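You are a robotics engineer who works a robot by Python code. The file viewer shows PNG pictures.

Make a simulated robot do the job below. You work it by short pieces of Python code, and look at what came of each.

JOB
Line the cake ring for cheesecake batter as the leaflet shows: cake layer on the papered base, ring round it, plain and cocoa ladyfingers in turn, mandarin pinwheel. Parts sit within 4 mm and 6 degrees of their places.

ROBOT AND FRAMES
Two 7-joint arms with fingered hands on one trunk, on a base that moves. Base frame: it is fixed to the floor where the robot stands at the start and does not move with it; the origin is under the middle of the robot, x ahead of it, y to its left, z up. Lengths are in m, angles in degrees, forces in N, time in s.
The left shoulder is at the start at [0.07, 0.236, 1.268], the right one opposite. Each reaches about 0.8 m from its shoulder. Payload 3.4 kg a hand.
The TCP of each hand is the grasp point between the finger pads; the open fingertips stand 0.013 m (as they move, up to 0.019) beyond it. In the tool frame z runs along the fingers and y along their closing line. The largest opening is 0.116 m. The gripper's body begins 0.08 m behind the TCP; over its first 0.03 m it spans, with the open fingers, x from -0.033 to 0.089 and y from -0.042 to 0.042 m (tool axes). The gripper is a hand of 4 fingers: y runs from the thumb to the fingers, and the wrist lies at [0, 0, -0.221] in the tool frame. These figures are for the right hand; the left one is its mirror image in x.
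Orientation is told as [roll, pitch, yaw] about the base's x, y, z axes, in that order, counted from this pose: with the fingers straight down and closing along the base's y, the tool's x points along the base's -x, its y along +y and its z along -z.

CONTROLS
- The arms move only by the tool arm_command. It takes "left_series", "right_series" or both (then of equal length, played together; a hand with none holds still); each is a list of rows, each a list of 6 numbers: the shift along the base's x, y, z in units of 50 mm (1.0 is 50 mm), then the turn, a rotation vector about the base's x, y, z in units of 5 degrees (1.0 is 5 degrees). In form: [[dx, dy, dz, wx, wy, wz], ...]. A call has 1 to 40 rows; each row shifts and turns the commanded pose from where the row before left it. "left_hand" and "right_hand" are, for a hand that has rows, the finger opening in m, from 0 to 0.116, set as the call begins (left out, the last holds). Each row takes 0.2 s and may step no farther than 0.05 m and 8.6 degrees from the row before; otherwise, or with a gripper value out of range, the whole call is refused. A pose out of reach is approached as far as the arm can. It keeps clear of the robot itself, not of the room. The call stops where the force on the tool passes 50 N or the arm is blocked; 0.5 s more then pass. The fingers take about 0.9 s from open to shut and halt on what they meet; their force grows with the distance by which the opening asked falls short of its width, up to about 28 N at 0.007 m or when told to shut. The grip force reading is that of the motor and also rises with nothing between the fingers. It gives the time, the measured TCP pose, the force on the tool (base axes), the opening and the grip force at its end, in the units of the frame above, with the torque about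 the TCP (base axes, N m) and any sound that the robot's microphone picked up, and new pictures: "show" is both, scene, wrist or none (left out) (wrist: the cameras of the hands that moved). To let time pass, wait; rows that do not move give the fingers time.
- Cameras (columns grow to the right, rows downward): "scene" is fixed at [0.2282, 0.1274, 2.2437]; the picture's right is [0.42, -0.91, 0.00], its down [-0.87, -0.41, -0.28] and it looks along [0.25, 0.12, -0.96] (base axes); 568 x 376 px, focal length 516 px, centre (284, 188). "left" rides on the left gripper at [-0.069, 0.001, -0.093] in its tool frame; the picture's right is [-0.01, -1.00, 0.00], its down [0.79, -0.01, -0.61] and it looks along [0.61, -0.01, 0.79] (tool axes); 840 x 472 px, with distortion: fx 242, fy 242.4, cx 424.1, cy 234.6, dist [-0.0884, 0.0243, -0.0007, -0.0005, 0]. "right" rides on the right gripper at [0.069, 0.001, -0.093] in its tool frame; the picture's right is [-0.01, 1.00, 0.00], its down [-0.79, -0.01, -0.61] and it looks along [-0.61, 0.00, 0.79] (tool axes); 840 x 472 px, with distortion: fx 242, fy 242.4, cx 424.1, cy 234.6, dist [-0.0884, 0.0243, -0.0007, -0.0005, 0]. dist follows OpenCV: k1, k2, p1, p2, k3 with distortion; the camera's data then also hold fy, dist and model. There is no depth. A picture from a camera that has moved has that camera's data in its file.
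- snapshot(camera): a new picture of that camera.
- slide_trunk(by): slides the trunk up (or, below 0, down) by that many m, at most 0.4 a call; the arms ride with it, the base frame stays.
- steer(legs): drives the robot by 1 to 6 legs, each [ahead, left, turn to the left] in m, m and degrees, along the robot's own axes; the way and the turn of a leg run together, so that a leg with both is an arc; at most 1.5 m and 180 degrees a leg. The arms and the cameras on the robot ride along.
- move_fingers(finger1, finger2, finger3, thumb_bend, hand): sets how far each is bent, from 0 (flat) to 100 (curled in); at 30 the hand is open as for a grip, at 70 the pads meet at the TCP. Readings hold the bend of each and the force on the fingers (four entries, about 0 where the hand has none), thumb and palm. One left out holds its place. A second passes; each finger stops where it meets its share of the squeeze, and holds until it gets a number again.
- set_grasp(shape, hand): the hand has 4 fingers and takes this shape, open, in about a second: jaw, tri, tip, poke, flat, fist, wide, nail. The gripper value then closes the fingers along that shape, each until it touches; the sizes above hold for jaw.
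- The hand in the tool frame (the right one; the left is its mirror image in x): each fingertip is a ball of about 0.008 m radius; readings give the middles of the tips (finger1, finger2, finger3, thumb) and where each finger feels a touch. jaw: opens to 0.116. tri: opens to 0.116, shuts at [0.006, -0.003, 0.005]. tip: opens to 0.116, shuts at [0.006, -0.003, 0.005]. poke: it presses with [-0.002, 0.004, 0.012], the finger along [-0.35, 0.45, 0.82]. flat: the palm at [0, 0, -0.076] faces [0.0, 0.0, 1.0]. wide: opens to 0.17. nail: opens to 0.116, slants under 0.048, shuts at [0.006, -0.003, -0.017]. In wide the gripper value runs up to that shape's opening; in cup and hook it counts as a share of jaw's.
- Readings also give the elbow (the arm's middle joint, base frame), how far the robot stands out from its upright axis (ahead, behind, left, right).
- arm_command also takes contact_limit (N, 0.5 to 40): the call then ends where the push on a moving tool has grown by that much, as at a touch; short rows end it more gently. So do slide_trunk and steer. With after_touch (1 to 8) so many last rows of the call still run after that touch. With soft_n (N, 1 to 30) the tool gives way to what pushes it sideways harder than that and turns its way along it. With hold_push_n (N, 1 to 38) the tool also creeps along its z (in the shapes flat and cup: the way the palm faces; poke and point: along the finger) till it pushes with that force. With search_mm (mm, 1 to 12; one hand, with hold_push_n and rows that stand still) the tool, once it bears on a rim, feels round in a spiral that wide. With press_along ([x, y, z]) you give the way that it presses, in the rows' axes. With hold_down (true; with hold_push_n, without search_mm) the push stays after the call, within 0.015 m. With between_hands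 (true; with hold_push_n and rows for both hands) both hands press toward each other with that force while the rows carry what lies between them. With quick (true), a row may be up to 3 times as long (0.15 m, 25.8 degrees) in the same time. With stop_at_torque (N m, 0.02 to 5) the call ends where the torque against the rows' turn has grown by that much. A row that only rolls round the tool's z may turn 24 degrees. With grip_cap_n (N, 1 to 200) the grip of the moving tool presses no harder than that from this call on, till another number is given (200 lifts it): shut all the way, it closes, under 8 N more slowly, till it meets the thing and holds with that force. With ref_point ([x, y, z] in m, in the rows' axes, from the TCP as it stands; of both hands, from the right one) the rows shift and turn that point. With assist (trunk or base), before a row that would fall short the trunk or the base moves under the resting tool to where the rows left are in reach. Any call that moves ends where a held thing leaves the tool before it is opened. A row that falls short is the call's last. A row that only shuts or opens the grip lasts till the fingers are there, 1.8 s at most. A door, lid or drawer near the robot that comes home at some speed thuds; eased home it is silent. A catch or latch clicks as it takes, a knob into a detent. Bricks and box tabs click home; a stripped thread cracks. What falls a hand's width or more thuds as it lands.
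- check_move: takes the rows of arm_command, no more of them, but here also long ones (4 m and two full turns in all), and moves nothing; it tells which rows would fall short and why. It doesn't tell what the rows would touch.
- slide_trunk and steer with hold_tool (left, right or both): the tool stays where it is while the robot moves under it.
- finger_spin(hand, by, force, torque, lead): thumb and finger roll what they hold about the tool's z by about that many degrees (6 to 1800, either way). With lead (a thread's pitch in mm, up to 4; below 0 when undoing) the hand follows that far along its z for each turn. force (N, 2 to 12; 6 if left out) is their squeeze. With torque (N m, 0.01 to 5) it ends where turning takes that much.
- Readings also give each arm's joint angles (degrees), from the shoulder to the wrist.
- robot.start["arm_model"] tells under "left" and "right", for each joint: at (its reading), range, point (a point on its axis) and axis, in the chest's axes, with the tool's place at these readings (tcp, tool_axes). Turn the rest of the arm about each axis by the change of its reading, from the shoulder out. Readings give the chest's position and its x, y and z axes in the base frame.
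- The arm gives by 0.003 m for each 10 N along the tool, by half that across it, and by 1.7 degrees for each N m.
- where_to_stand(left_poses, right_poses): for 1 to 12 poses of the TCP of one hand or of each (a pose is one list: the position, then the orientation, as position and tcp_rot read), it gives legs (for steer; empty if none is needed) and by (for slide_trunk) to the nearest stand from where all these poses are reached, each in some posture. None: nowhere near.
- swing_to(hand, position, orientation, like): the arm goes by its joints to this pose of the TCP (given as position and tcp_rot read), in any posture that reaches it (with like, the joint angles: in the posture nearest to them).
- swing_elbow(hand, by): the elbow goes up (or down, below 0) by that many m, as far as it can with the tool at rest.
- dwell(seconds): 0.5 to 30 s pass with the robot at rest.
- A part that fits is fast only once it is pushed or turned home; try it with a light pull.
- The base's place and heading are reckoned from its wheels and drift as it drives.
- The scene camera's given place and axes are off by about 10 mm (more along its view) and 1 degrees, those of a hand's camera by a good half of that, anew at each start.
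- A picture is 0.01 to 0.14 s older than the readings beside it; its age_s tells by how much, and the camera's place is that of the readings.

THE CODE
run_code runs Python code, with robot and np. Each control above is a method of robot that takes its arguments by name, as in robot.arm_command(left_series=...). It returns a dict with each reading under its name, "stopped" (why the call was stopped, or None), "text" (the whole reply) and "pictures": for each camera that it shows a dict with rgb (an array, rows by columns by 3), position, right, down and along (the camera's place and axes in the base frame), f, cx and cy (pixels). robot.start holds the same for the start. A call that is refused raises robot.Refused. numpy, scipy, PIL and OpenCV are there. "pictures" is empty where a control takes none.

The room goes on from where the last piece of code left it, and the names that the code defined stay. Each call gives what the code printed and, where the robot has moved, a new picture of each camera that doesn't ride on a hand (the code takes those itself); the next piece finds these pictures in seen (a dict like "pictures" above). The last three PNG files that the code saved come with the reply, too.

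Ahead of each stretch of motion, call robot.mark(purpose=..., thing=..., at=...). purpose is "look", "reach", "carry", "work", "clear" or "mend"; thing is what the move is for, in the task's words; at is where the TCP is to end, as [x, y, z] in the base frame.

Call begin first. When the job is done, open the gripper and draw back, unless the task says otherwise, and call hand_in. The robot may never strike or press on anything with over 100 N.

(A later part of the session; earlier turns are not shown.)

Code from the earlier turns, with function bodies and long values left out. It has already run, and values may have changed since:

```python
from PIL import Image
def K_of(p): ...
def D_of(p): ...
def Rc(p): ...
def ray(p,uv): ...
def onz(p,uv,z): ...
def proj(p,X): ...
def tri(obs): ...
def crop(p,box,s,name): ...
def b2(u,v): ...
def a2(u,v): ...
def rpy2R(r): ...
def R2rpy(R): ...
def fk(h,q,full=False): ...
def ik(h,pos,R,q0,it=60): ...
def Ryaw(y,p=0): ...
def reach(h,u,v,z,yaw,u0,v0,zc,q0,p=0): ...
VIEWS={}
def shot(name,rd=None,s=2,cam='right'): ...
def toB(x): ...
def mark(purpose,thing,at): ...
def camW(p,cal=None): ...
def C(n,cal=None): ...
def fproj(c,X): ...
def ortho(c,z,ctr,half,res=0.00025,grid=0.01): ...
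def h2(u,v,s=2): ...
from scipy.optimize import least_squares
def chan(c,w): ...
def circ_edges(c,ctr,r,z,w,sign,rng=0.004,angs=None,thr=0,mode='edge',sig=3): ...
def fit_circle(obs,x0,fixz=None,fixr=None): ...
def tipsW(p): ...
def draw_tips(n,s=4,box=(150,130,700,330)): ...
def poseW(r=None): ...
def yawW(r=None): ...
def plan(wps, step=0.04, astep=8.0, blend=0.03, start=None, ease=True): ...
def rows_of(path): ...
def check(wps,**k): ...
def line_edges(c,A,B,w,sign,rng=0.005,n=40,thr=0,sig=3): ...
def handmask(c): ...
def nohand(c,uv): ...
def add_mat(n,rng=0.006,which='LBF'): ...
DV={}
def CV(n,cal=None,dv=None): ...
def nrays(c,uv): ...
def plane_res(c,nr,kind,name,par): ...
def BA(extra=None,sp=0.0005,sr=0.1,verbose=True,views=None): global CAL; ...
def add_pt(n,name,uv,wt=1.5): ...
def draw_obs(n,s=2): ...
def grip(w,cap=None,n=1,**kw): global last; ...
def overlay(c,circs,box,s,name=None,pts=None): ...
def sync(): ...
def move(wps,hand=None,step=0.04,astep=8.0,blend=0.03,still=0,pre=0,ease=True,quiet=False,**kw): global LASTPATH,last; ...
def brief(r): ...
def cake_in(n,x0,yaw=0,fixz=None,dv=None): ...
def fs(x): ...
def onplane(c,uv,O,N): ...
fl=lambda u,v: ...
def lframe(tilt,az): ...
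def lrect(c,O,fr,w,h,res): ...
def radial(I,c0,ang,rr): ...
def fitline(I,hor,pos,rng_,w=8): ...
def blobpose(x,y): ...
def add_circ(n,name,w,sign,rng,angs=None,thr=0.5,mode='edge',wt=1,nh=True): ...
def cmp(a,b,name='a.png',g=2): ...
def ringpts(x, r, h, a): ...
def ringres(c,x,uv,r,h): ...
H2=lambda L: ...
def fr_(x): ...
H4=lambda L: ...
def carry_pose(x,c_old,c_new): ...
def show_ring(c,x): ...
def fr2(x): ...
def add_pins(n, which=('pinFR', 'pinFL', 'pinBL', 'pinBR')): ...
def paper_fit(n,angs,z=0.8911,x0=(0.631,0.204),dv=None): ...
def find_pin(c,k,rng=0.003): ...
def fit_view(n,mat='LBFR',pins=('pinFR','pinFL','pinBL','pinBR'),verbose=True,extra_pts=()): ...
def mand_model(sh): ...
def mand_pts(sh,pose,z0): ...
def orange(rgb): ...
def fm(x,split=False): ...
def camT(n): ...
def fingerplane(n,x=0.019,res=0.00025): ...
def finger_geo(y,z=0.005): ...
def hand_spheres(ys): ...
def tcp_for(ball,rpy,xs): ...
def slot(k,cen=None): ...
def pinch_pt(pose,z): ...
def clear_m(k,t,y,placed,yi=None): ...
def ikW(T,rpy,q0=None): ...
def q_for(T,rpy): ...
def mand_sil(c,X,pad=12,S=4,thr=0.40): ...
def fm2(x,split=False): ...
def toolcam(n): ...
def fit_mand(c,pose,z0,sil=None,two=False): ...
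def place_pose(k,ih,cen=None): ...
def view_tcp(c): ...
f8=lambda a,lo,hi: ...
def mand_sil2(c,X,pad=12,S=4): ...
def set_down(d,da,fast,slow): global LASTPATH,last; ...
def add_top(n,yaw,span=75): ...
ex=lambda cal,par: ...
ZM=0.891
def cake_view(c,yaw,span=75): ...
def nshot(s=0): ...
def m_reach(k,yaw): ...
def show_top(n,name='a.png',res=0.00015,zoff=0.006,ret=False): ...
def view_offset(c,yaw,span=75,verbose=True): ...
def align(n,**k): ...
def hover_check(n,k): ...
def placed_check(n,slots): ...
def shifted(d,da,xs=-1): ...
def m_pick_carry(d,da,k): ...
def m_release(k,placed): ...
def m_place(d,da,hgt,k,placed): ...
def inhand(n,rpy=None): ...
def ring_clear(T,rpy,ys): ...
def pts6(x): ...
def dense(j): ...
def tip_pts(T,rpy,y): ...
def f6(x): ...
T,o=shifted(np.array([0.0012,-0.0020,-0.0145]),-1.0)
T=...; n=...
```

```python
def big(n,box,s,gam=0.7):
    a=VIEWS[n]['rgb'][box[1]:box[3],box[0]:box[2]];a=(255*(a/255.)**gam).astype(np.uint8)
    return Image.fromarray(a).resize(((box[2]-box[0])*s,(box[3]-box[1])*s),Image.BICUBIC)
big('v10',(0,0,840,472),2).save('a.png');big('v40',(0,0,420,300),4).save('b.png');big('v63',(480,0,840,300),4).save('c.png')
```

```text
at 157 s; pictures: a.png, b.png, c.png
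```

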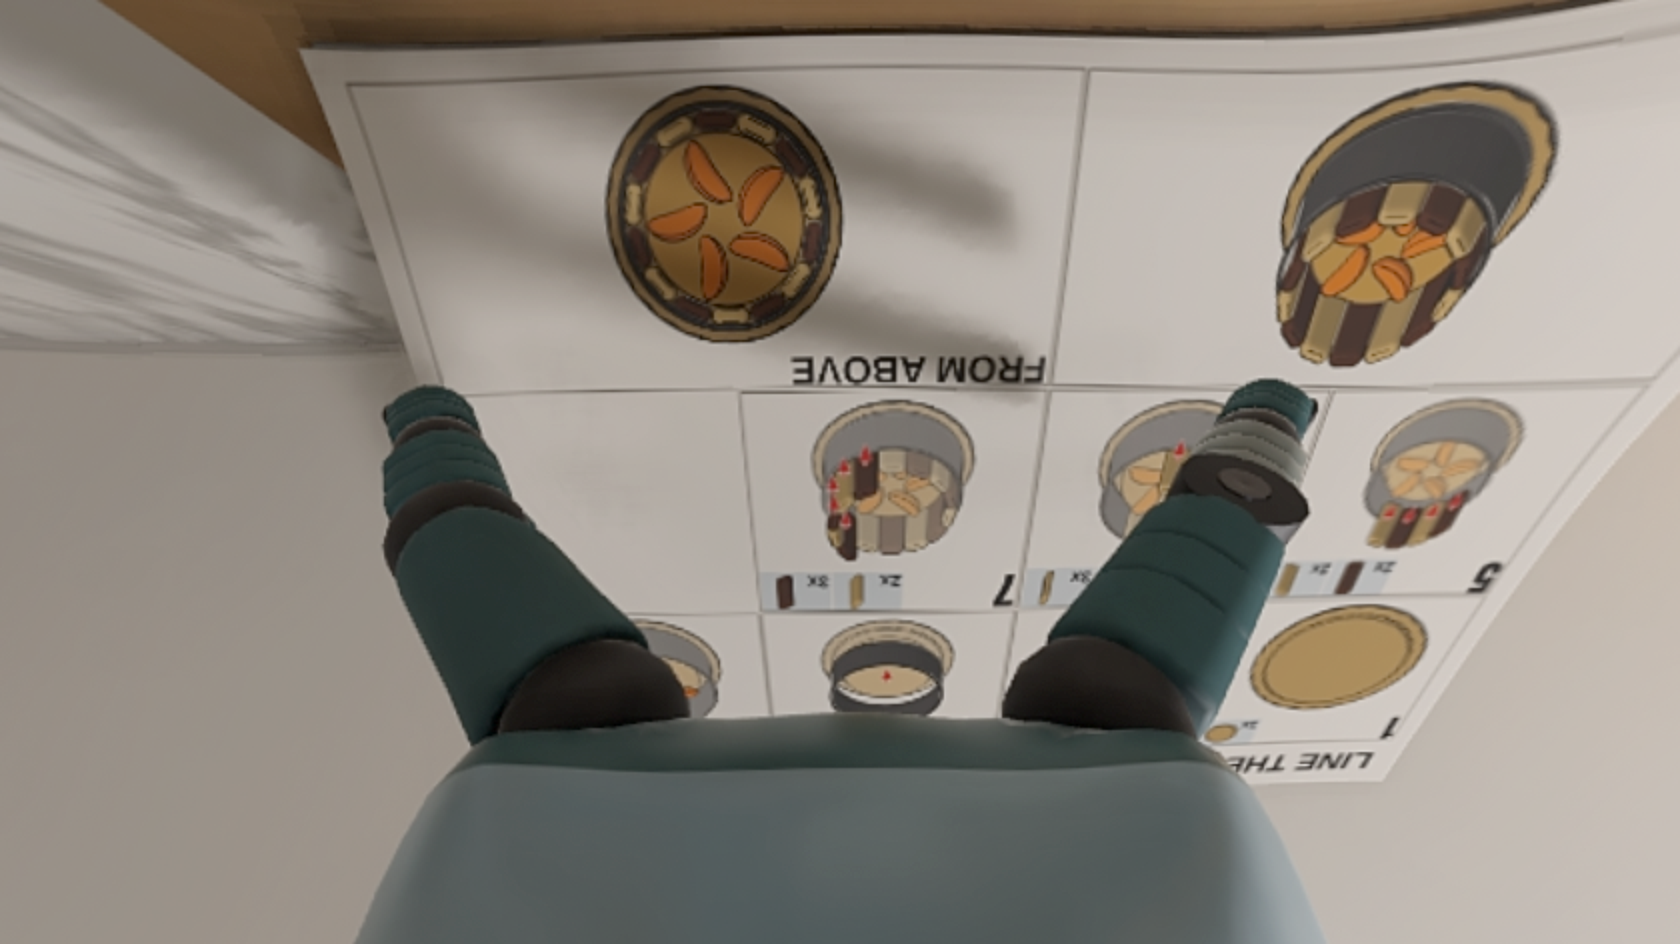

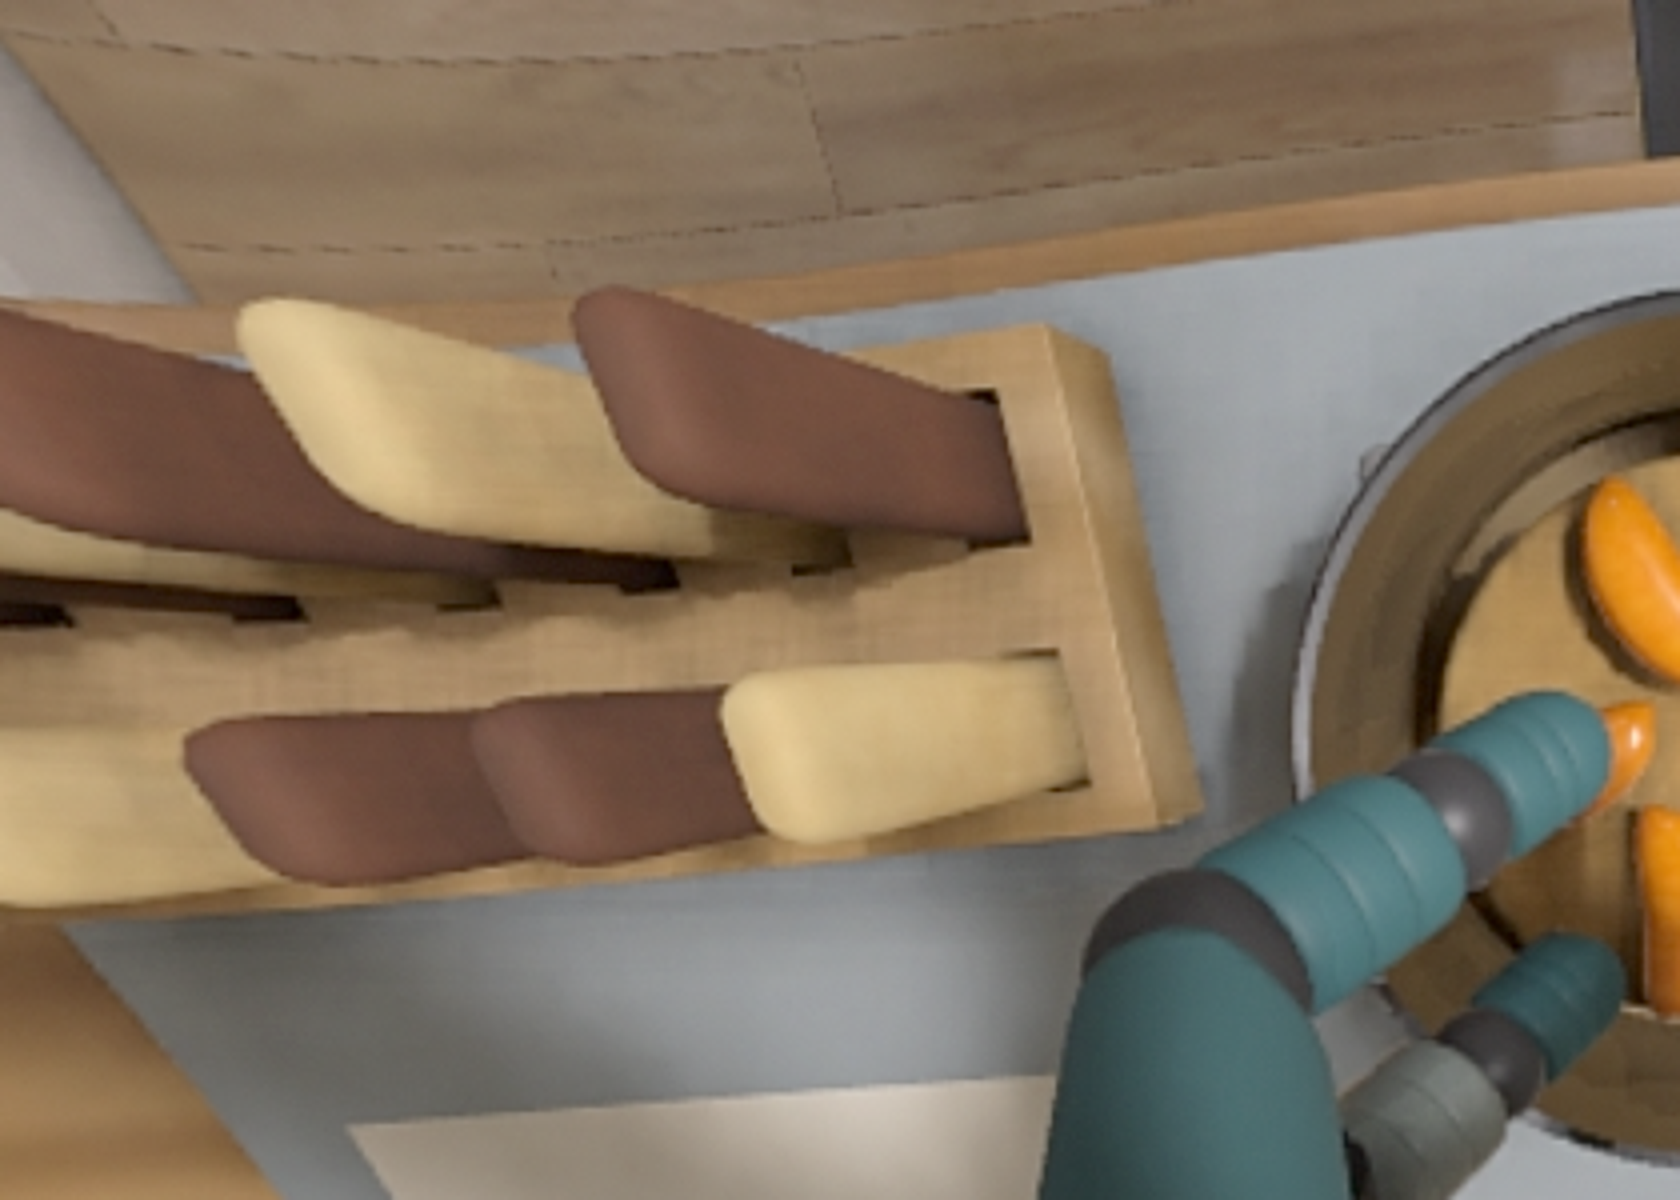

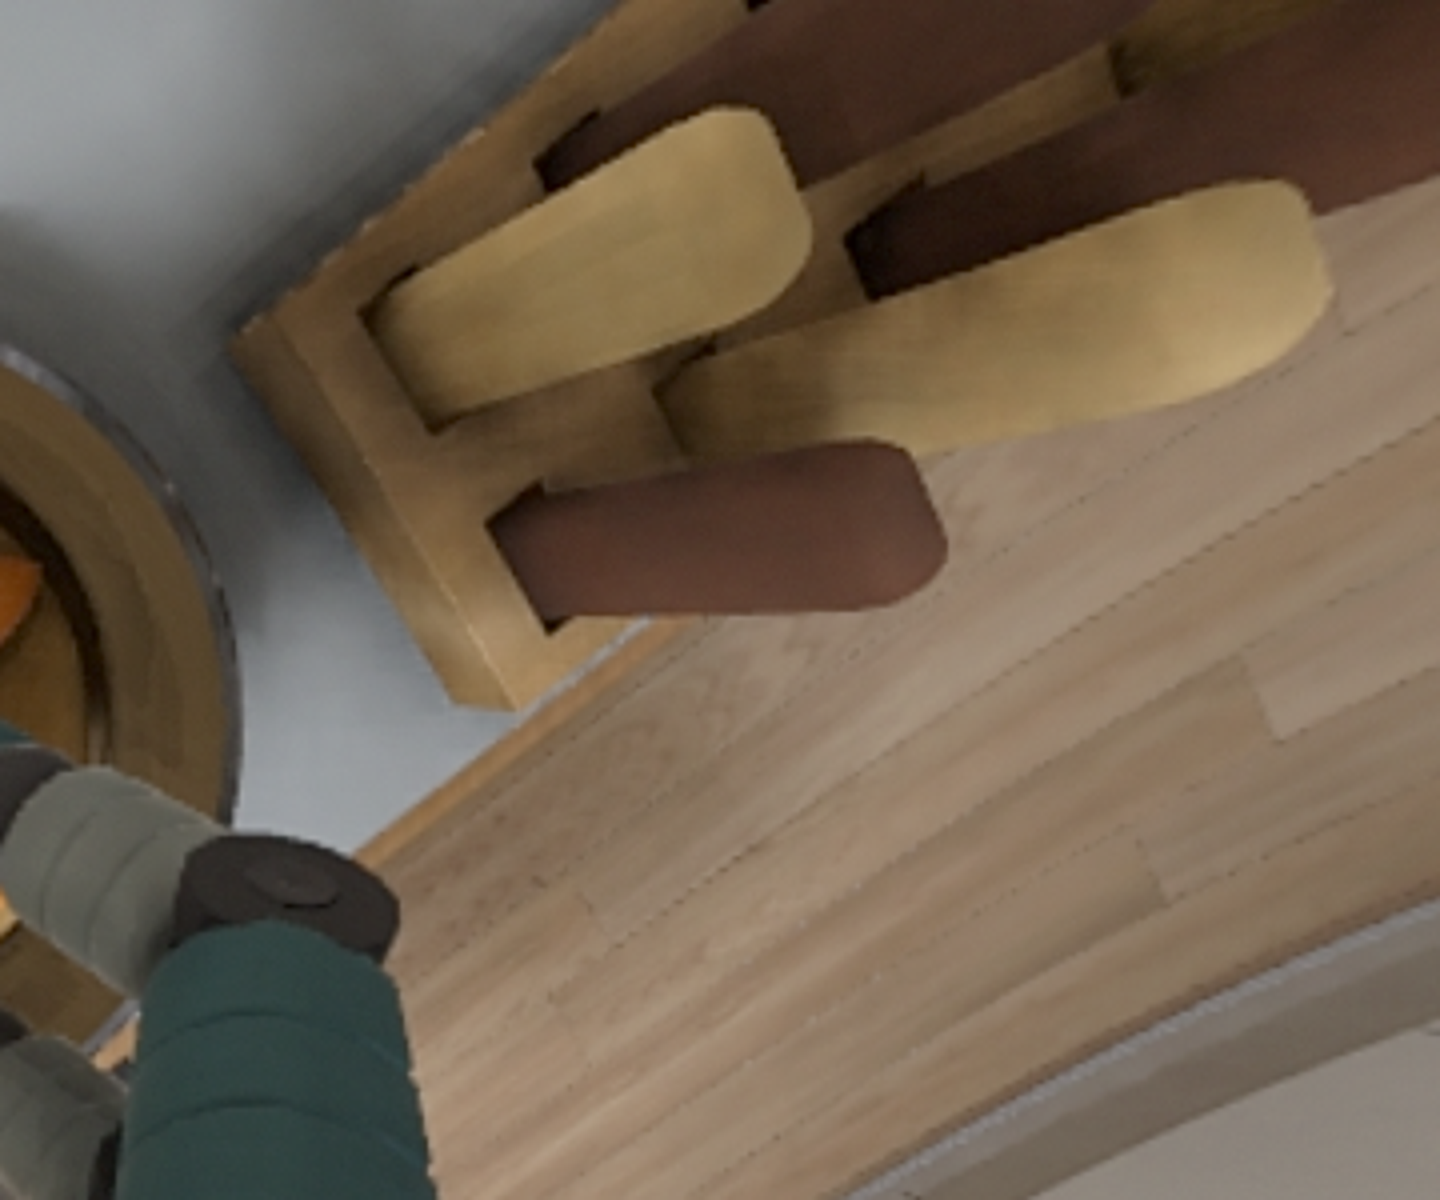

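```python
def px(p,org,s): return np.array([(p[0]+0.5)/s-0.5+org[0],(p[1]+0.5)/s-0.5+org[1]])
A_={'topFL':((1047,324),(517,710)),'topBL':((1157,823),(267,312)),'botFL':((1108,354),(452,702)),'botBL':((1203,808),(229,348)),
'f1LF':((995,390),(549,633)),'f1LB':((1030,543),(486,524)),'f1RB':((970,551),(541,481)),'b1LF':((1057,648),(436,432)),'b1LB':((1089,785),(358,313)),
'f2LB':((852,566),(653,391)),'f2RB':((792,575),(715,340)),'f3LB':((680,587),(844,238)),'f3RB':((620,592),(925,174))}
c1,c2=CV('v40'),CV('v63')
def tri2(obs):
    A=np.zeros((3,3));b=np.zeros(3);R_=[]
    for c,uv in obs:
        d=np.ravel(ray(c,np.array(uv,float)));d=d/np.linalg.norm(d);M=np.eye(3)-np.outer(d,d);A+=M;b+=M@c['position'];R_.append((M,c['position']))
    X=np.linalg.solve(A,b);return X,max(np.linalg.norm(M@(X-p)) for M,p in R_)
for k,(a,b) in A_.items():
    X,e=tri2([(c1,px(a,(0,0),4)),(c2,px(b,(480,0),4))]);print(k,X.round(4),round(e*1000,1))
```

```text
topFL [0.5348 0.0812 0.9101] 0.2
topBL [0.6353 0.0781 0.904 ] 0.5
botFL [0.5345 0.0804 0.8872] 0.1
botBL [0.6342 0.0835 0.8937] 0.0
f1LF [0.5456 0.0686 0.9119] 0.3
f1LB [0.575  0.0705 0.9149] 0.2
f1RB [0.5751 0.0578 0.9158] 0.2
b1LF [0.5953 0.0669 0.9095] 0.5
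b1LB [0.6245 0.0691 0.9125] 0.0
f2LB [0.5749 0.0312 0.9154] 0.2
f2RB [0.5751 0.0173 0.9152] 0.2
f3LB [ 0.5745 -0.0101  0.9135] 0.3
f3RB [ 0.5738 -0.0269  0.9108] 0.4
at 157 s; pictures: none, as the robot has not moved
```

```python
big('v22',(0,0,420,300),4).save('a.png');big('v6',(0,0,420,300),4).save('b.png');big('v30',(480,170,840,472),4).save('c.png')
```

```text
at 157 s; pictures: a.png, b.png, c.png
```

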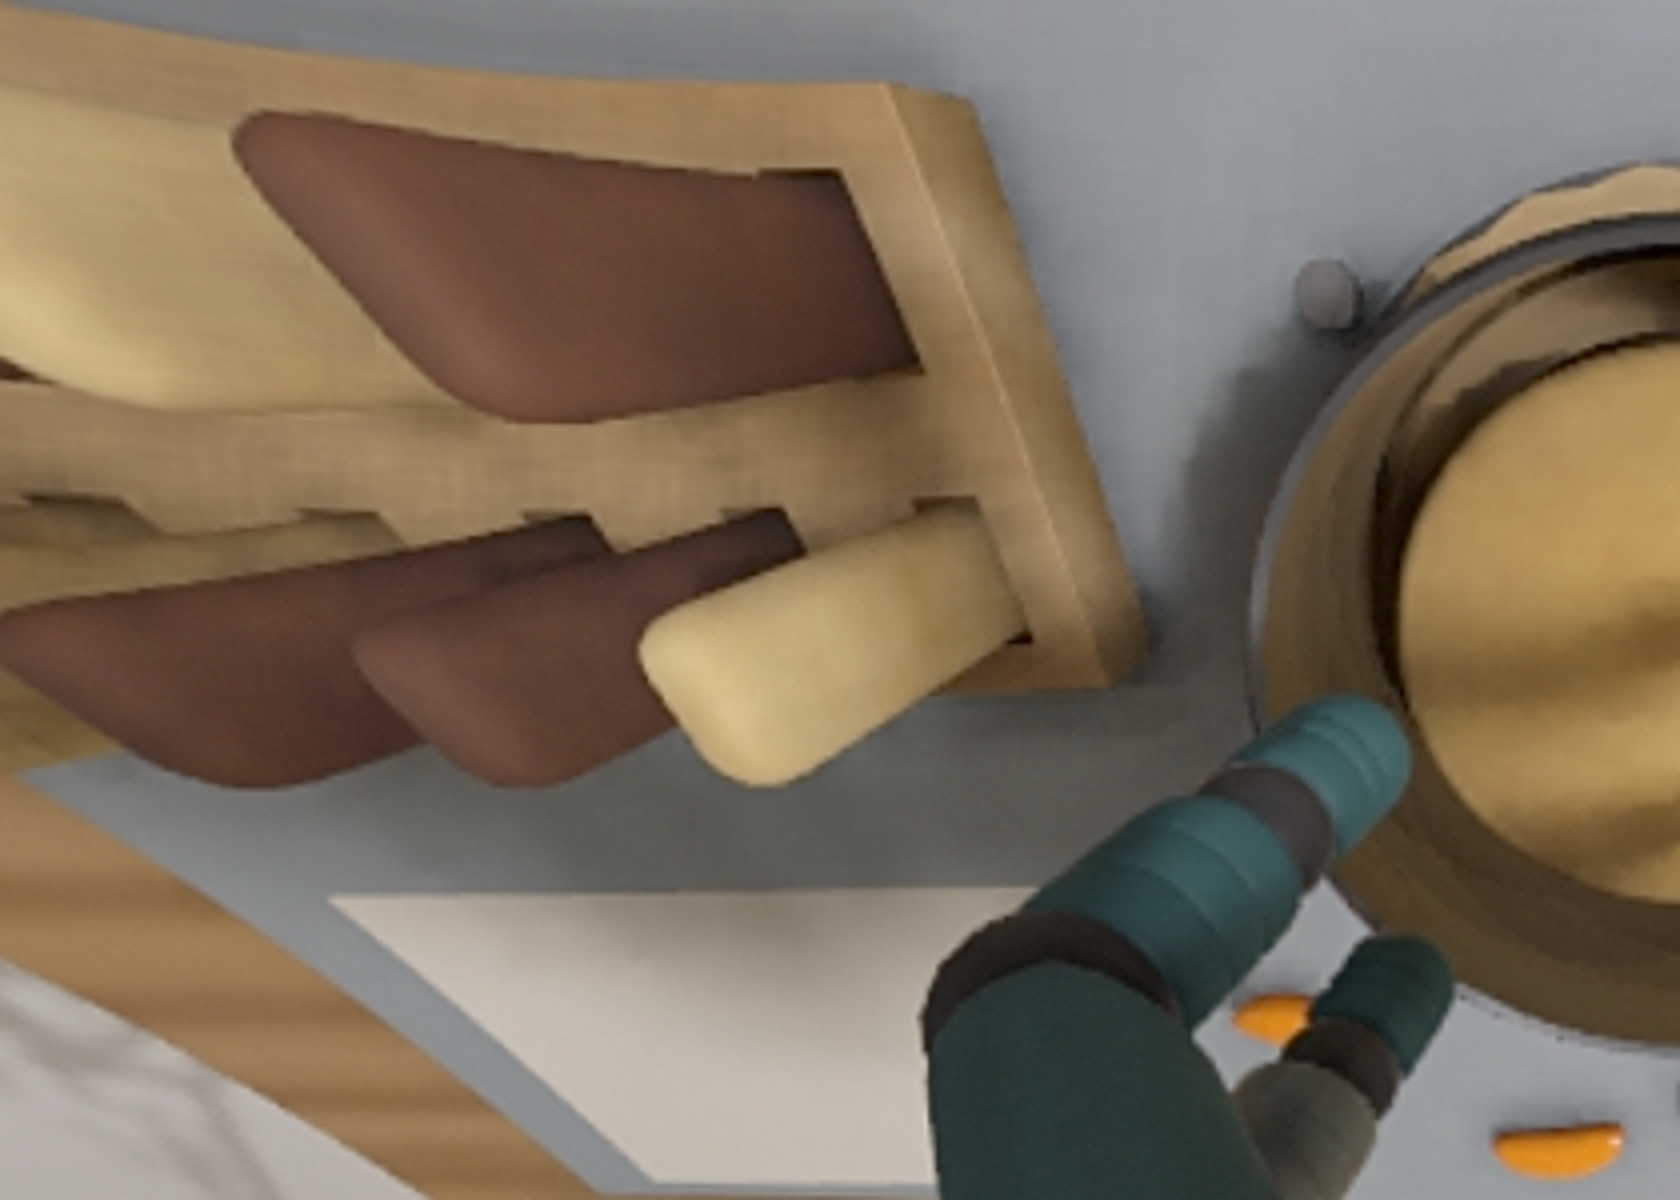

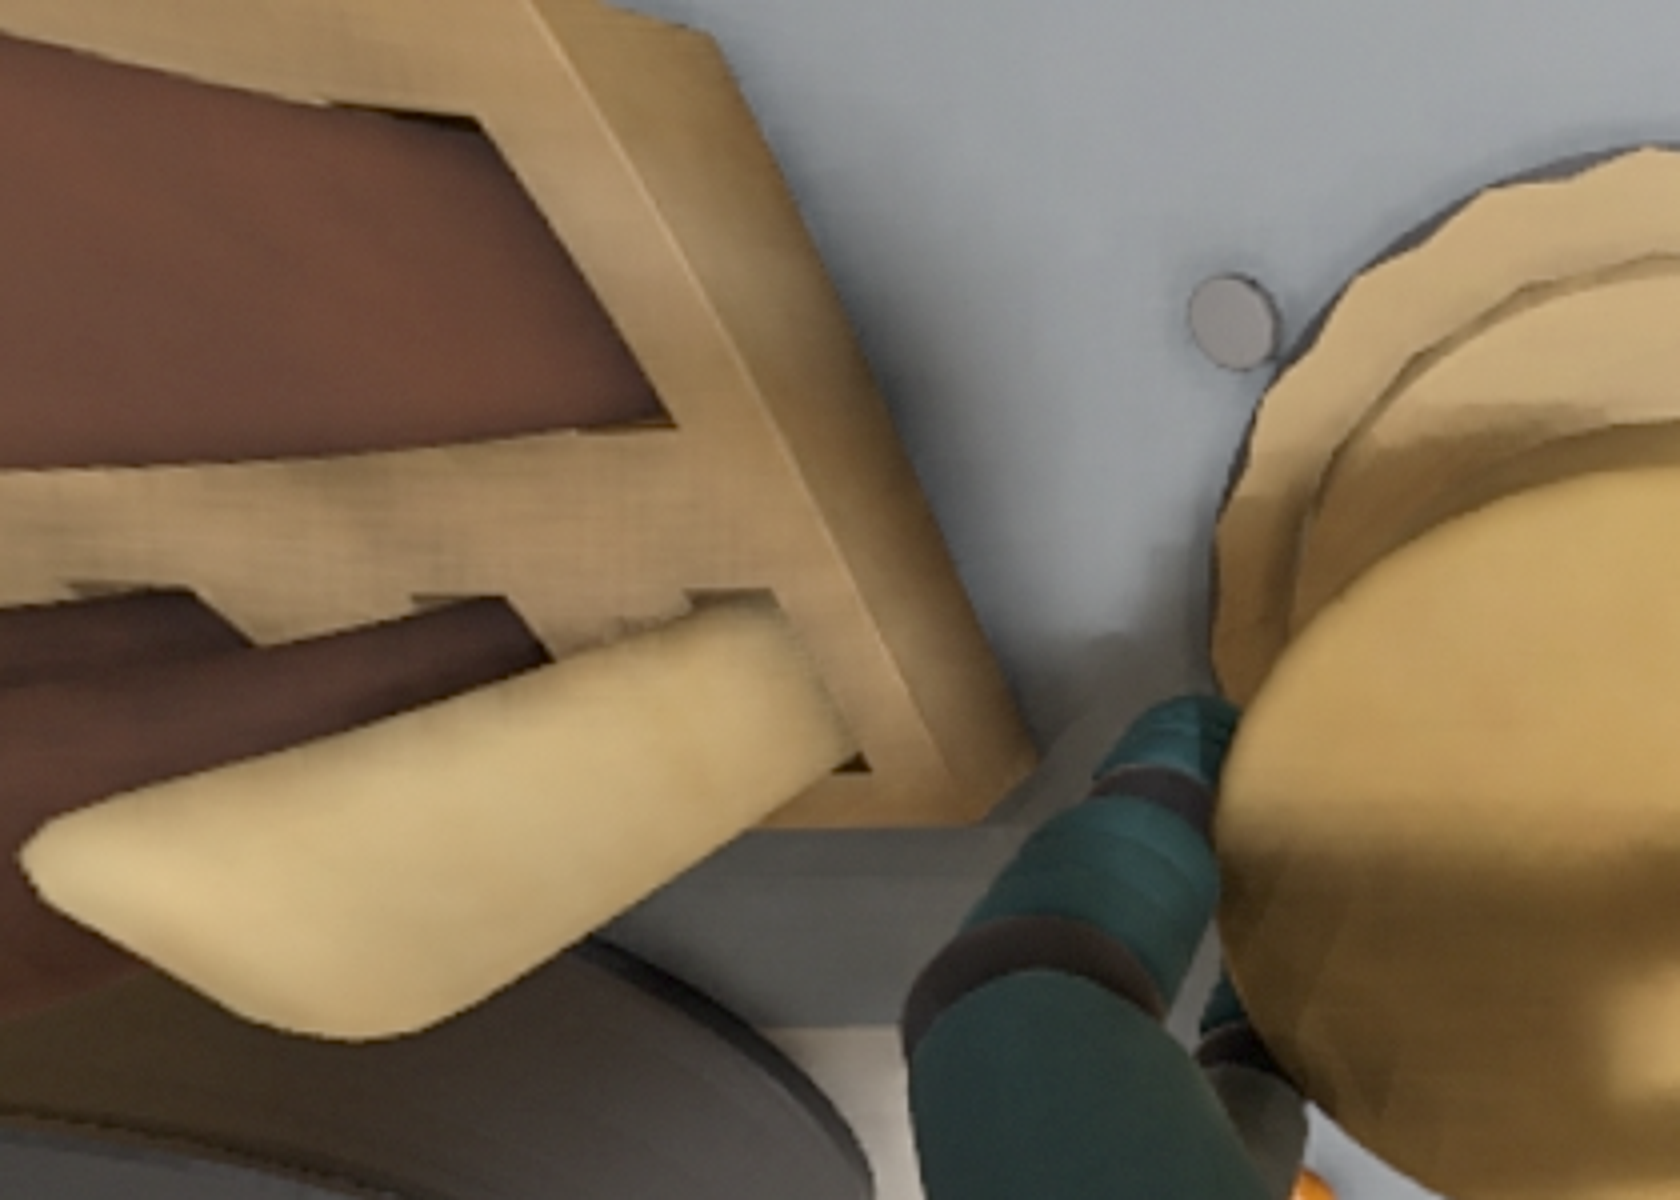

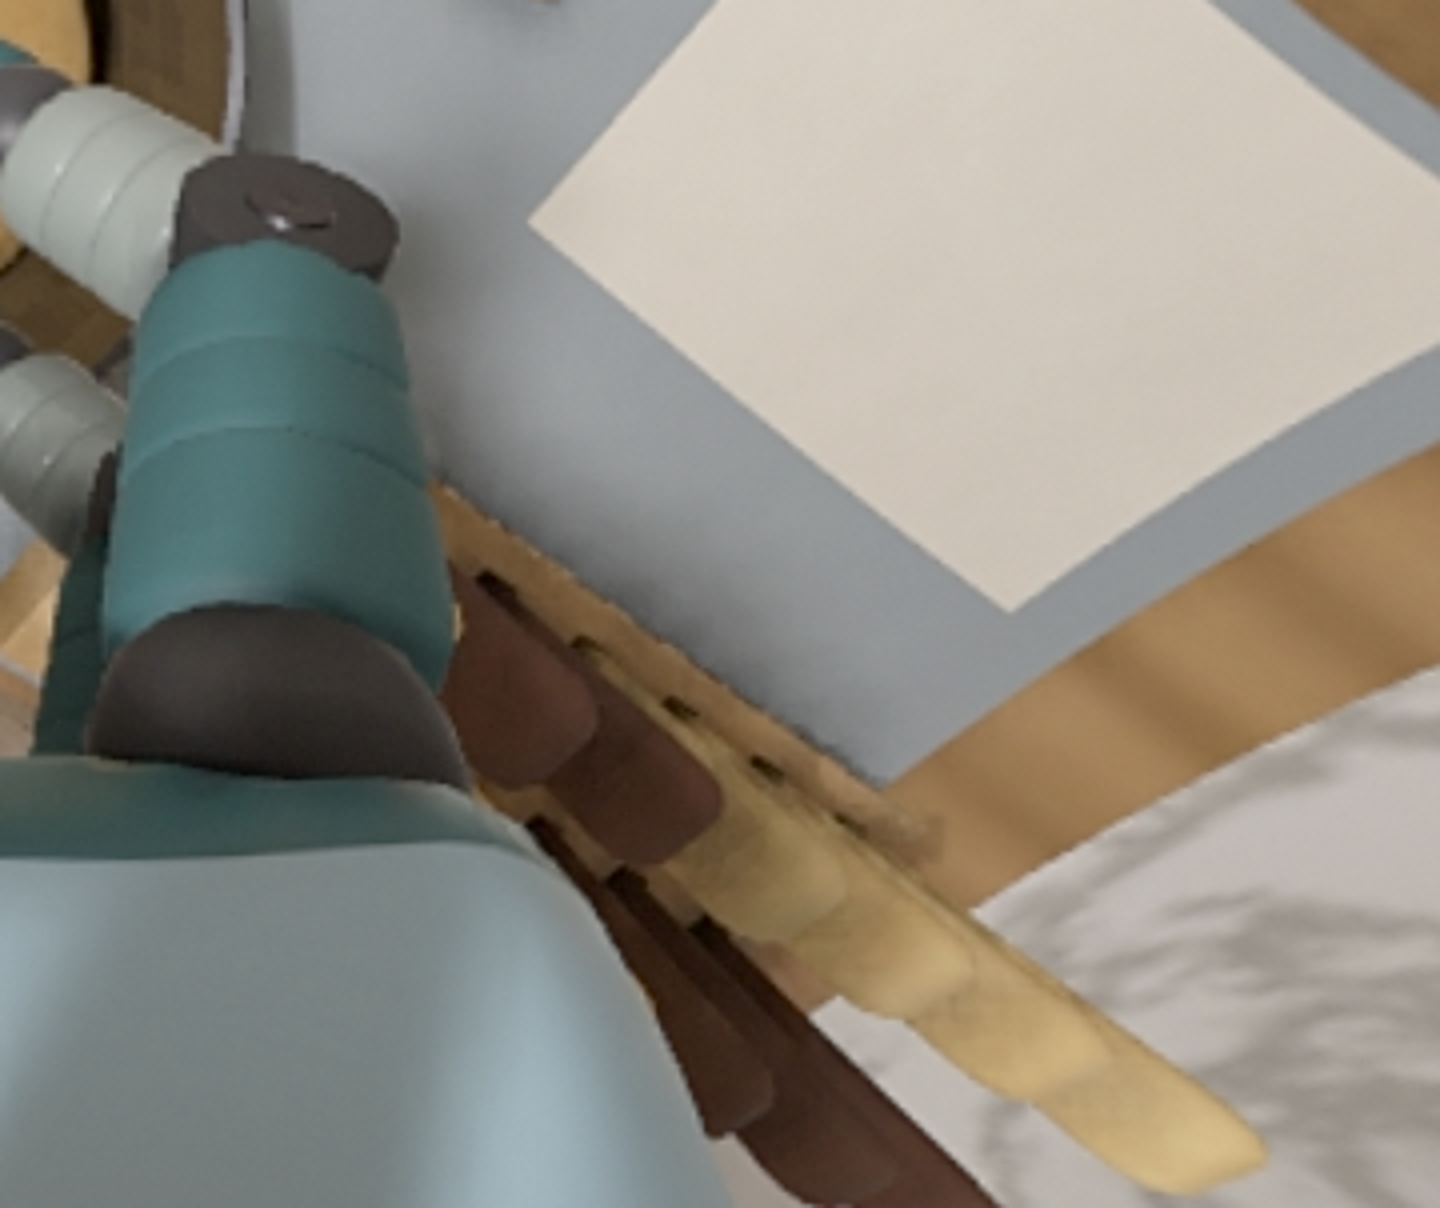

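```python
big('v24',(0,220,360,472),4).save('a.png');big('v1',(0,0,300,220),5).save('b.png');big('v56',(480,0,840,300),4).save('c.png')
```

```text
at 157 s; pictures: a.png, b.png, c.png
```

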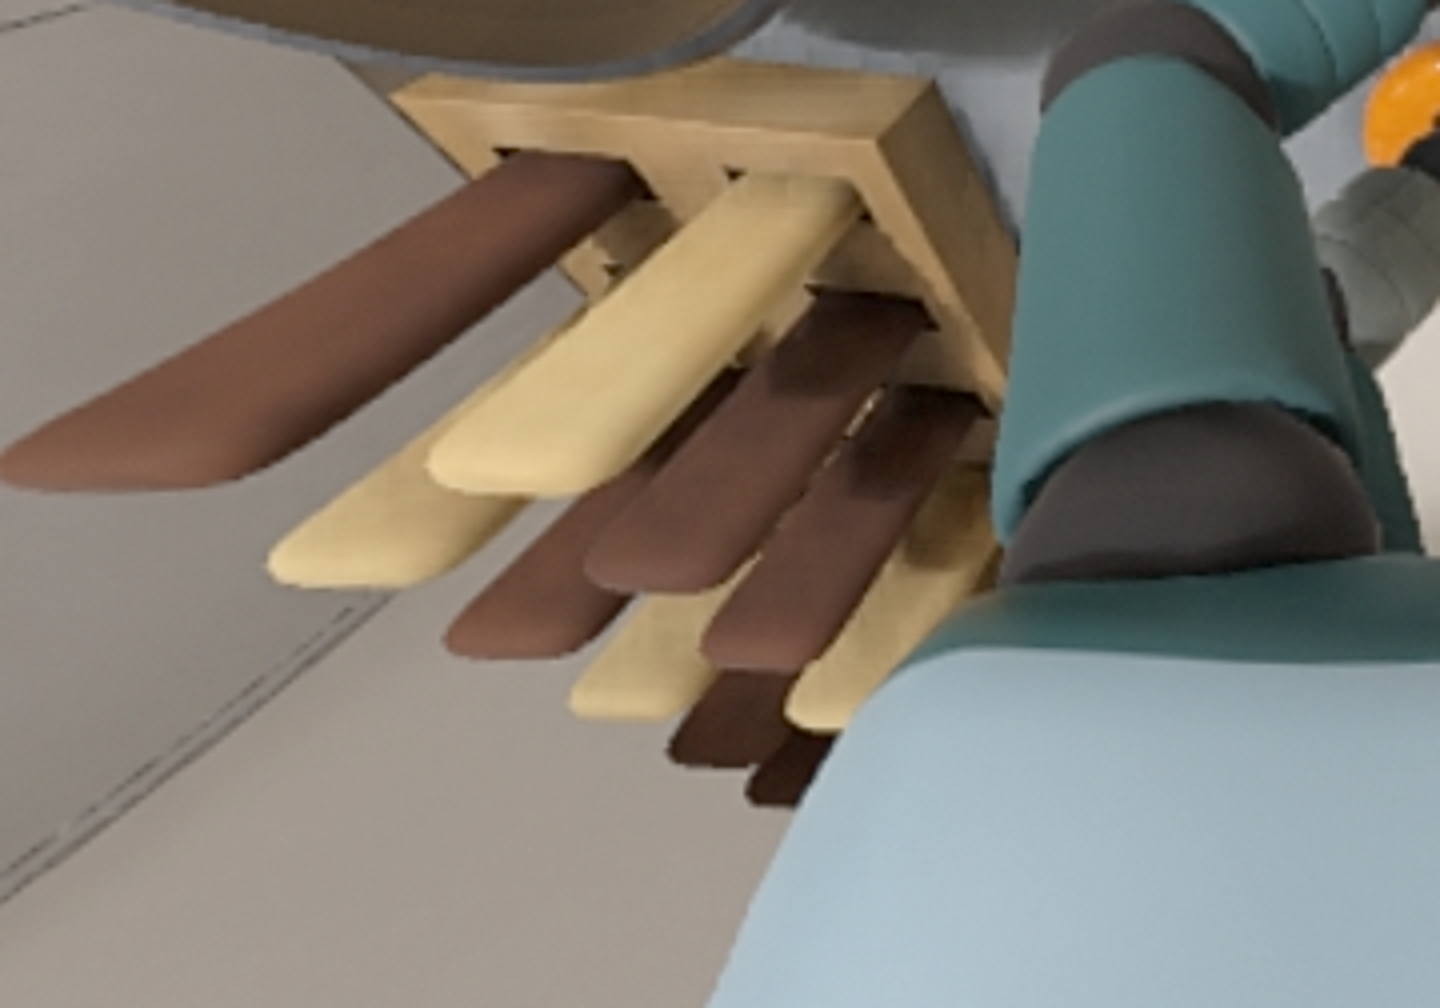

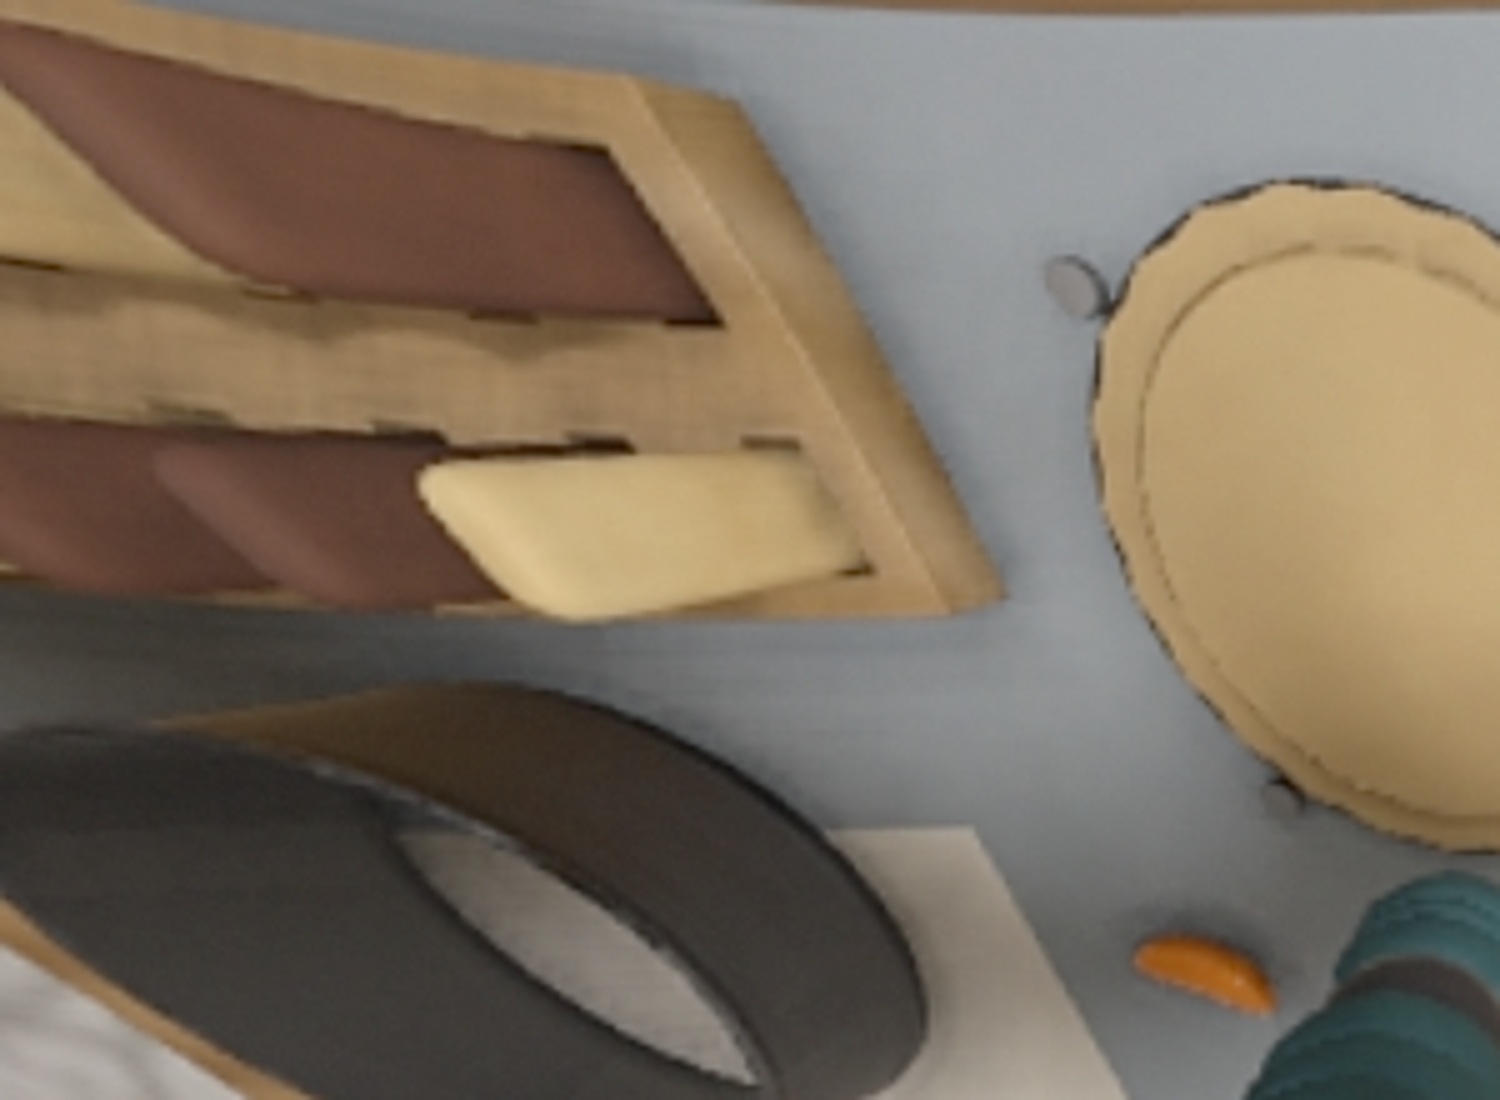

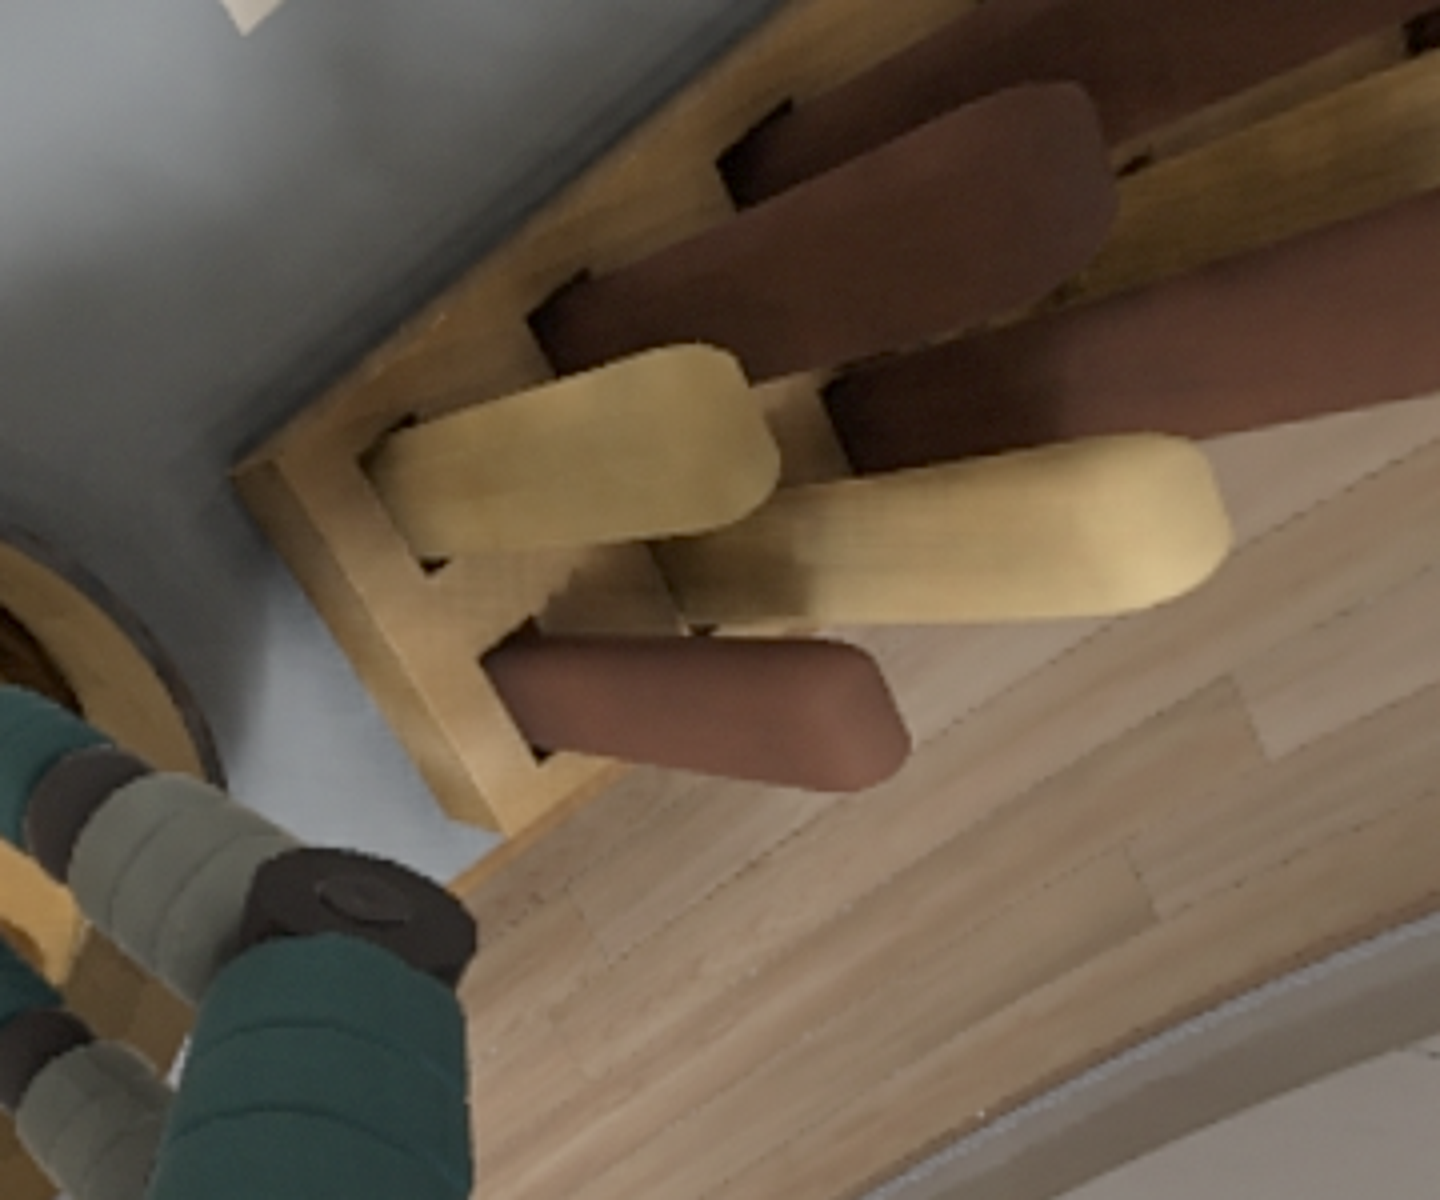

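```python
RP={'v22':((0,0),4,dict(topFL=(885,83),botFL=(970,101),topBL=(1110,686),botBL=(1154,648),f1LF=(838,171),f1LB=(925,376),f1RF=(757,170),b1LF=(975,496),b1RF=(913,497),b1LB=(1035,643),b2LF=(783,507),b2RF=(720,507),b3LF=(590,511),b3RF=(522,511),b4LF=(379,512),b4RF=(298,508),b5LF=(124,499),b5RF=(18,492))),
'v6':((0,0),4,dict(botFL=(711,35),topBL=(982,822),botBL=(1040,762),f1LF=(479,117),f1RF=(328,100),f1LB=(679,429),f1RB=(578,434),b1LF=(774,590),b1RF=(683,590),b1LB=(874,772),b2LF=(504,595),b2RF=(410,595),b3LF=(190,587),b3RF=(62,583))),
'v24':((0,220),4,dict(topFL=(390,97),topBL=(877,140),botBL=(934,79),f1LF=(490,148),f1LB=(632,160),f1RB=(657,201),b1LF=(722,166),b1RB=(874,221),b2LF=(804,284),b2RB=(940,330))),
'v1':((0,0),5,dict(topFL=(627,76),botFL=(737,101),topBL=(951,613),botBL=(1004,594),f1LF=(610,148),f1LB=(727,327),f1RB=(667,326),b1LF=(798,439),b1RF=(740,436),b1LB=(877,574),b2LF=(627,438),b2RF=(565,434),b3LF=(440,430),b3RF=(372,422))),
'v56':((480,0),4,dict(topFL=(507,837),botFL=(447,815),topBL=(274,458),botBL=(231,473),f1LF=(540,767),f1LB=(477,660),f1RB=(531,616),b1LF=(427,578),b1LB=(357,460),b1RB=(412,412),b2LB=(527,318),b2RB=(587,267),b3LB=(715,160),b3RB=(791,97))),
'v30':((480,170),4,dict(b3LB=(475,578),b4LB=(570,643),b5LB=(663,706),b6LB=(750,765),b7LB=(833,819))),
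'v40':((0,0),4,{**{k:v[0] for k,v in A_.items()},'f4LB':(499,605),'f4RB':(440,610),'f5LB':(306,620),'f5RB':(235,622),'f6LB':(75,626)}),
'v63':((480,0),4,{k:v[1] for k,v in A_.items()})}
def rack_pt(x,k):
    u0,v0,yaw,du,dv,wu,wv,zt,eL,eF,eB=x
    if k[:3] in('top','bot'):
        p=np.array([-eF if k[3]=='F' else du+eB,eL]);z=zt if k[:3]=='top' else ZM
    else:
        p=np.array([du*(k[0]=='b')+wu/2*(1 if k[3]=='B' else -1),-(int(k[1])-1)*dv+wv/2*(1 if k[2]=='L' else -1)]);z=zt
    c_,s_=np.cos(yaw),np.sin(yaw);return np.array([u0+c_*p[0]-s_*p[1],v0+s_*p[0]+c_*p[1],z])
cams={n:CV(n) for n in RP}
def res(x):
    r=[]
    for n,(org,s,d) in RP.items():
        c=cams[n]
        for k,p in d.items():
            X=rack_pt(x,k);dd=ray(c,px(p,org,s))[0];w=X-c['position'];r.append((w-dd*(w@dd))*1000)
    return np.concatenate(r)
s=least_squares(res,[0.56,0.063,0,0.05,0.04,0.029,0.013,0.913,0.017,0.025,0.025],x_scale=0.001,loss='soft_l1',f_scale=0.5);RK=s.x;print(RK.round(4),np.degrees(RK[2]))
r=res(RK).reshape(-1,3);i=0
for n,(org,s_,d) in RP.items():
    print(n,r[i:i+len(d)].mean(0).round(1),r[i:i+len(d)].std(0).round(1));i+=len(d)
```

```text
[ 0.5604  0.0629 -0.0016  0.0499  0.0401  0.0287  0.0134  0.9129  0.0196
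  0.0244  0.0247] -0.08919391773189178
v22 [ 0.1 -0.   0. ] [0.3 0.2 0.2]
v6 [-0.3 -0.2  0.1] [0.4 0.3 0.2]
v24 [ 0.1  0.1 -0.2] [0.3 0.3 0.3]
v1 [-0.3 -0.1  0.1] [0.4 0.3 0.3]
v56 [-0.1  0.   0. ] [0.3 0.3 0.2]
v30 [ 2.3  0.1 -0.4] [0.4 0.2 0.3]
v40 [ 0.1 -0.   0. ] [0.3 0.2 0.2]
v63 [ 0.1  0.2 -0.2] [0.5 0.4 0.3]
at 157 s; pictures: none, as the robot has not moved
```

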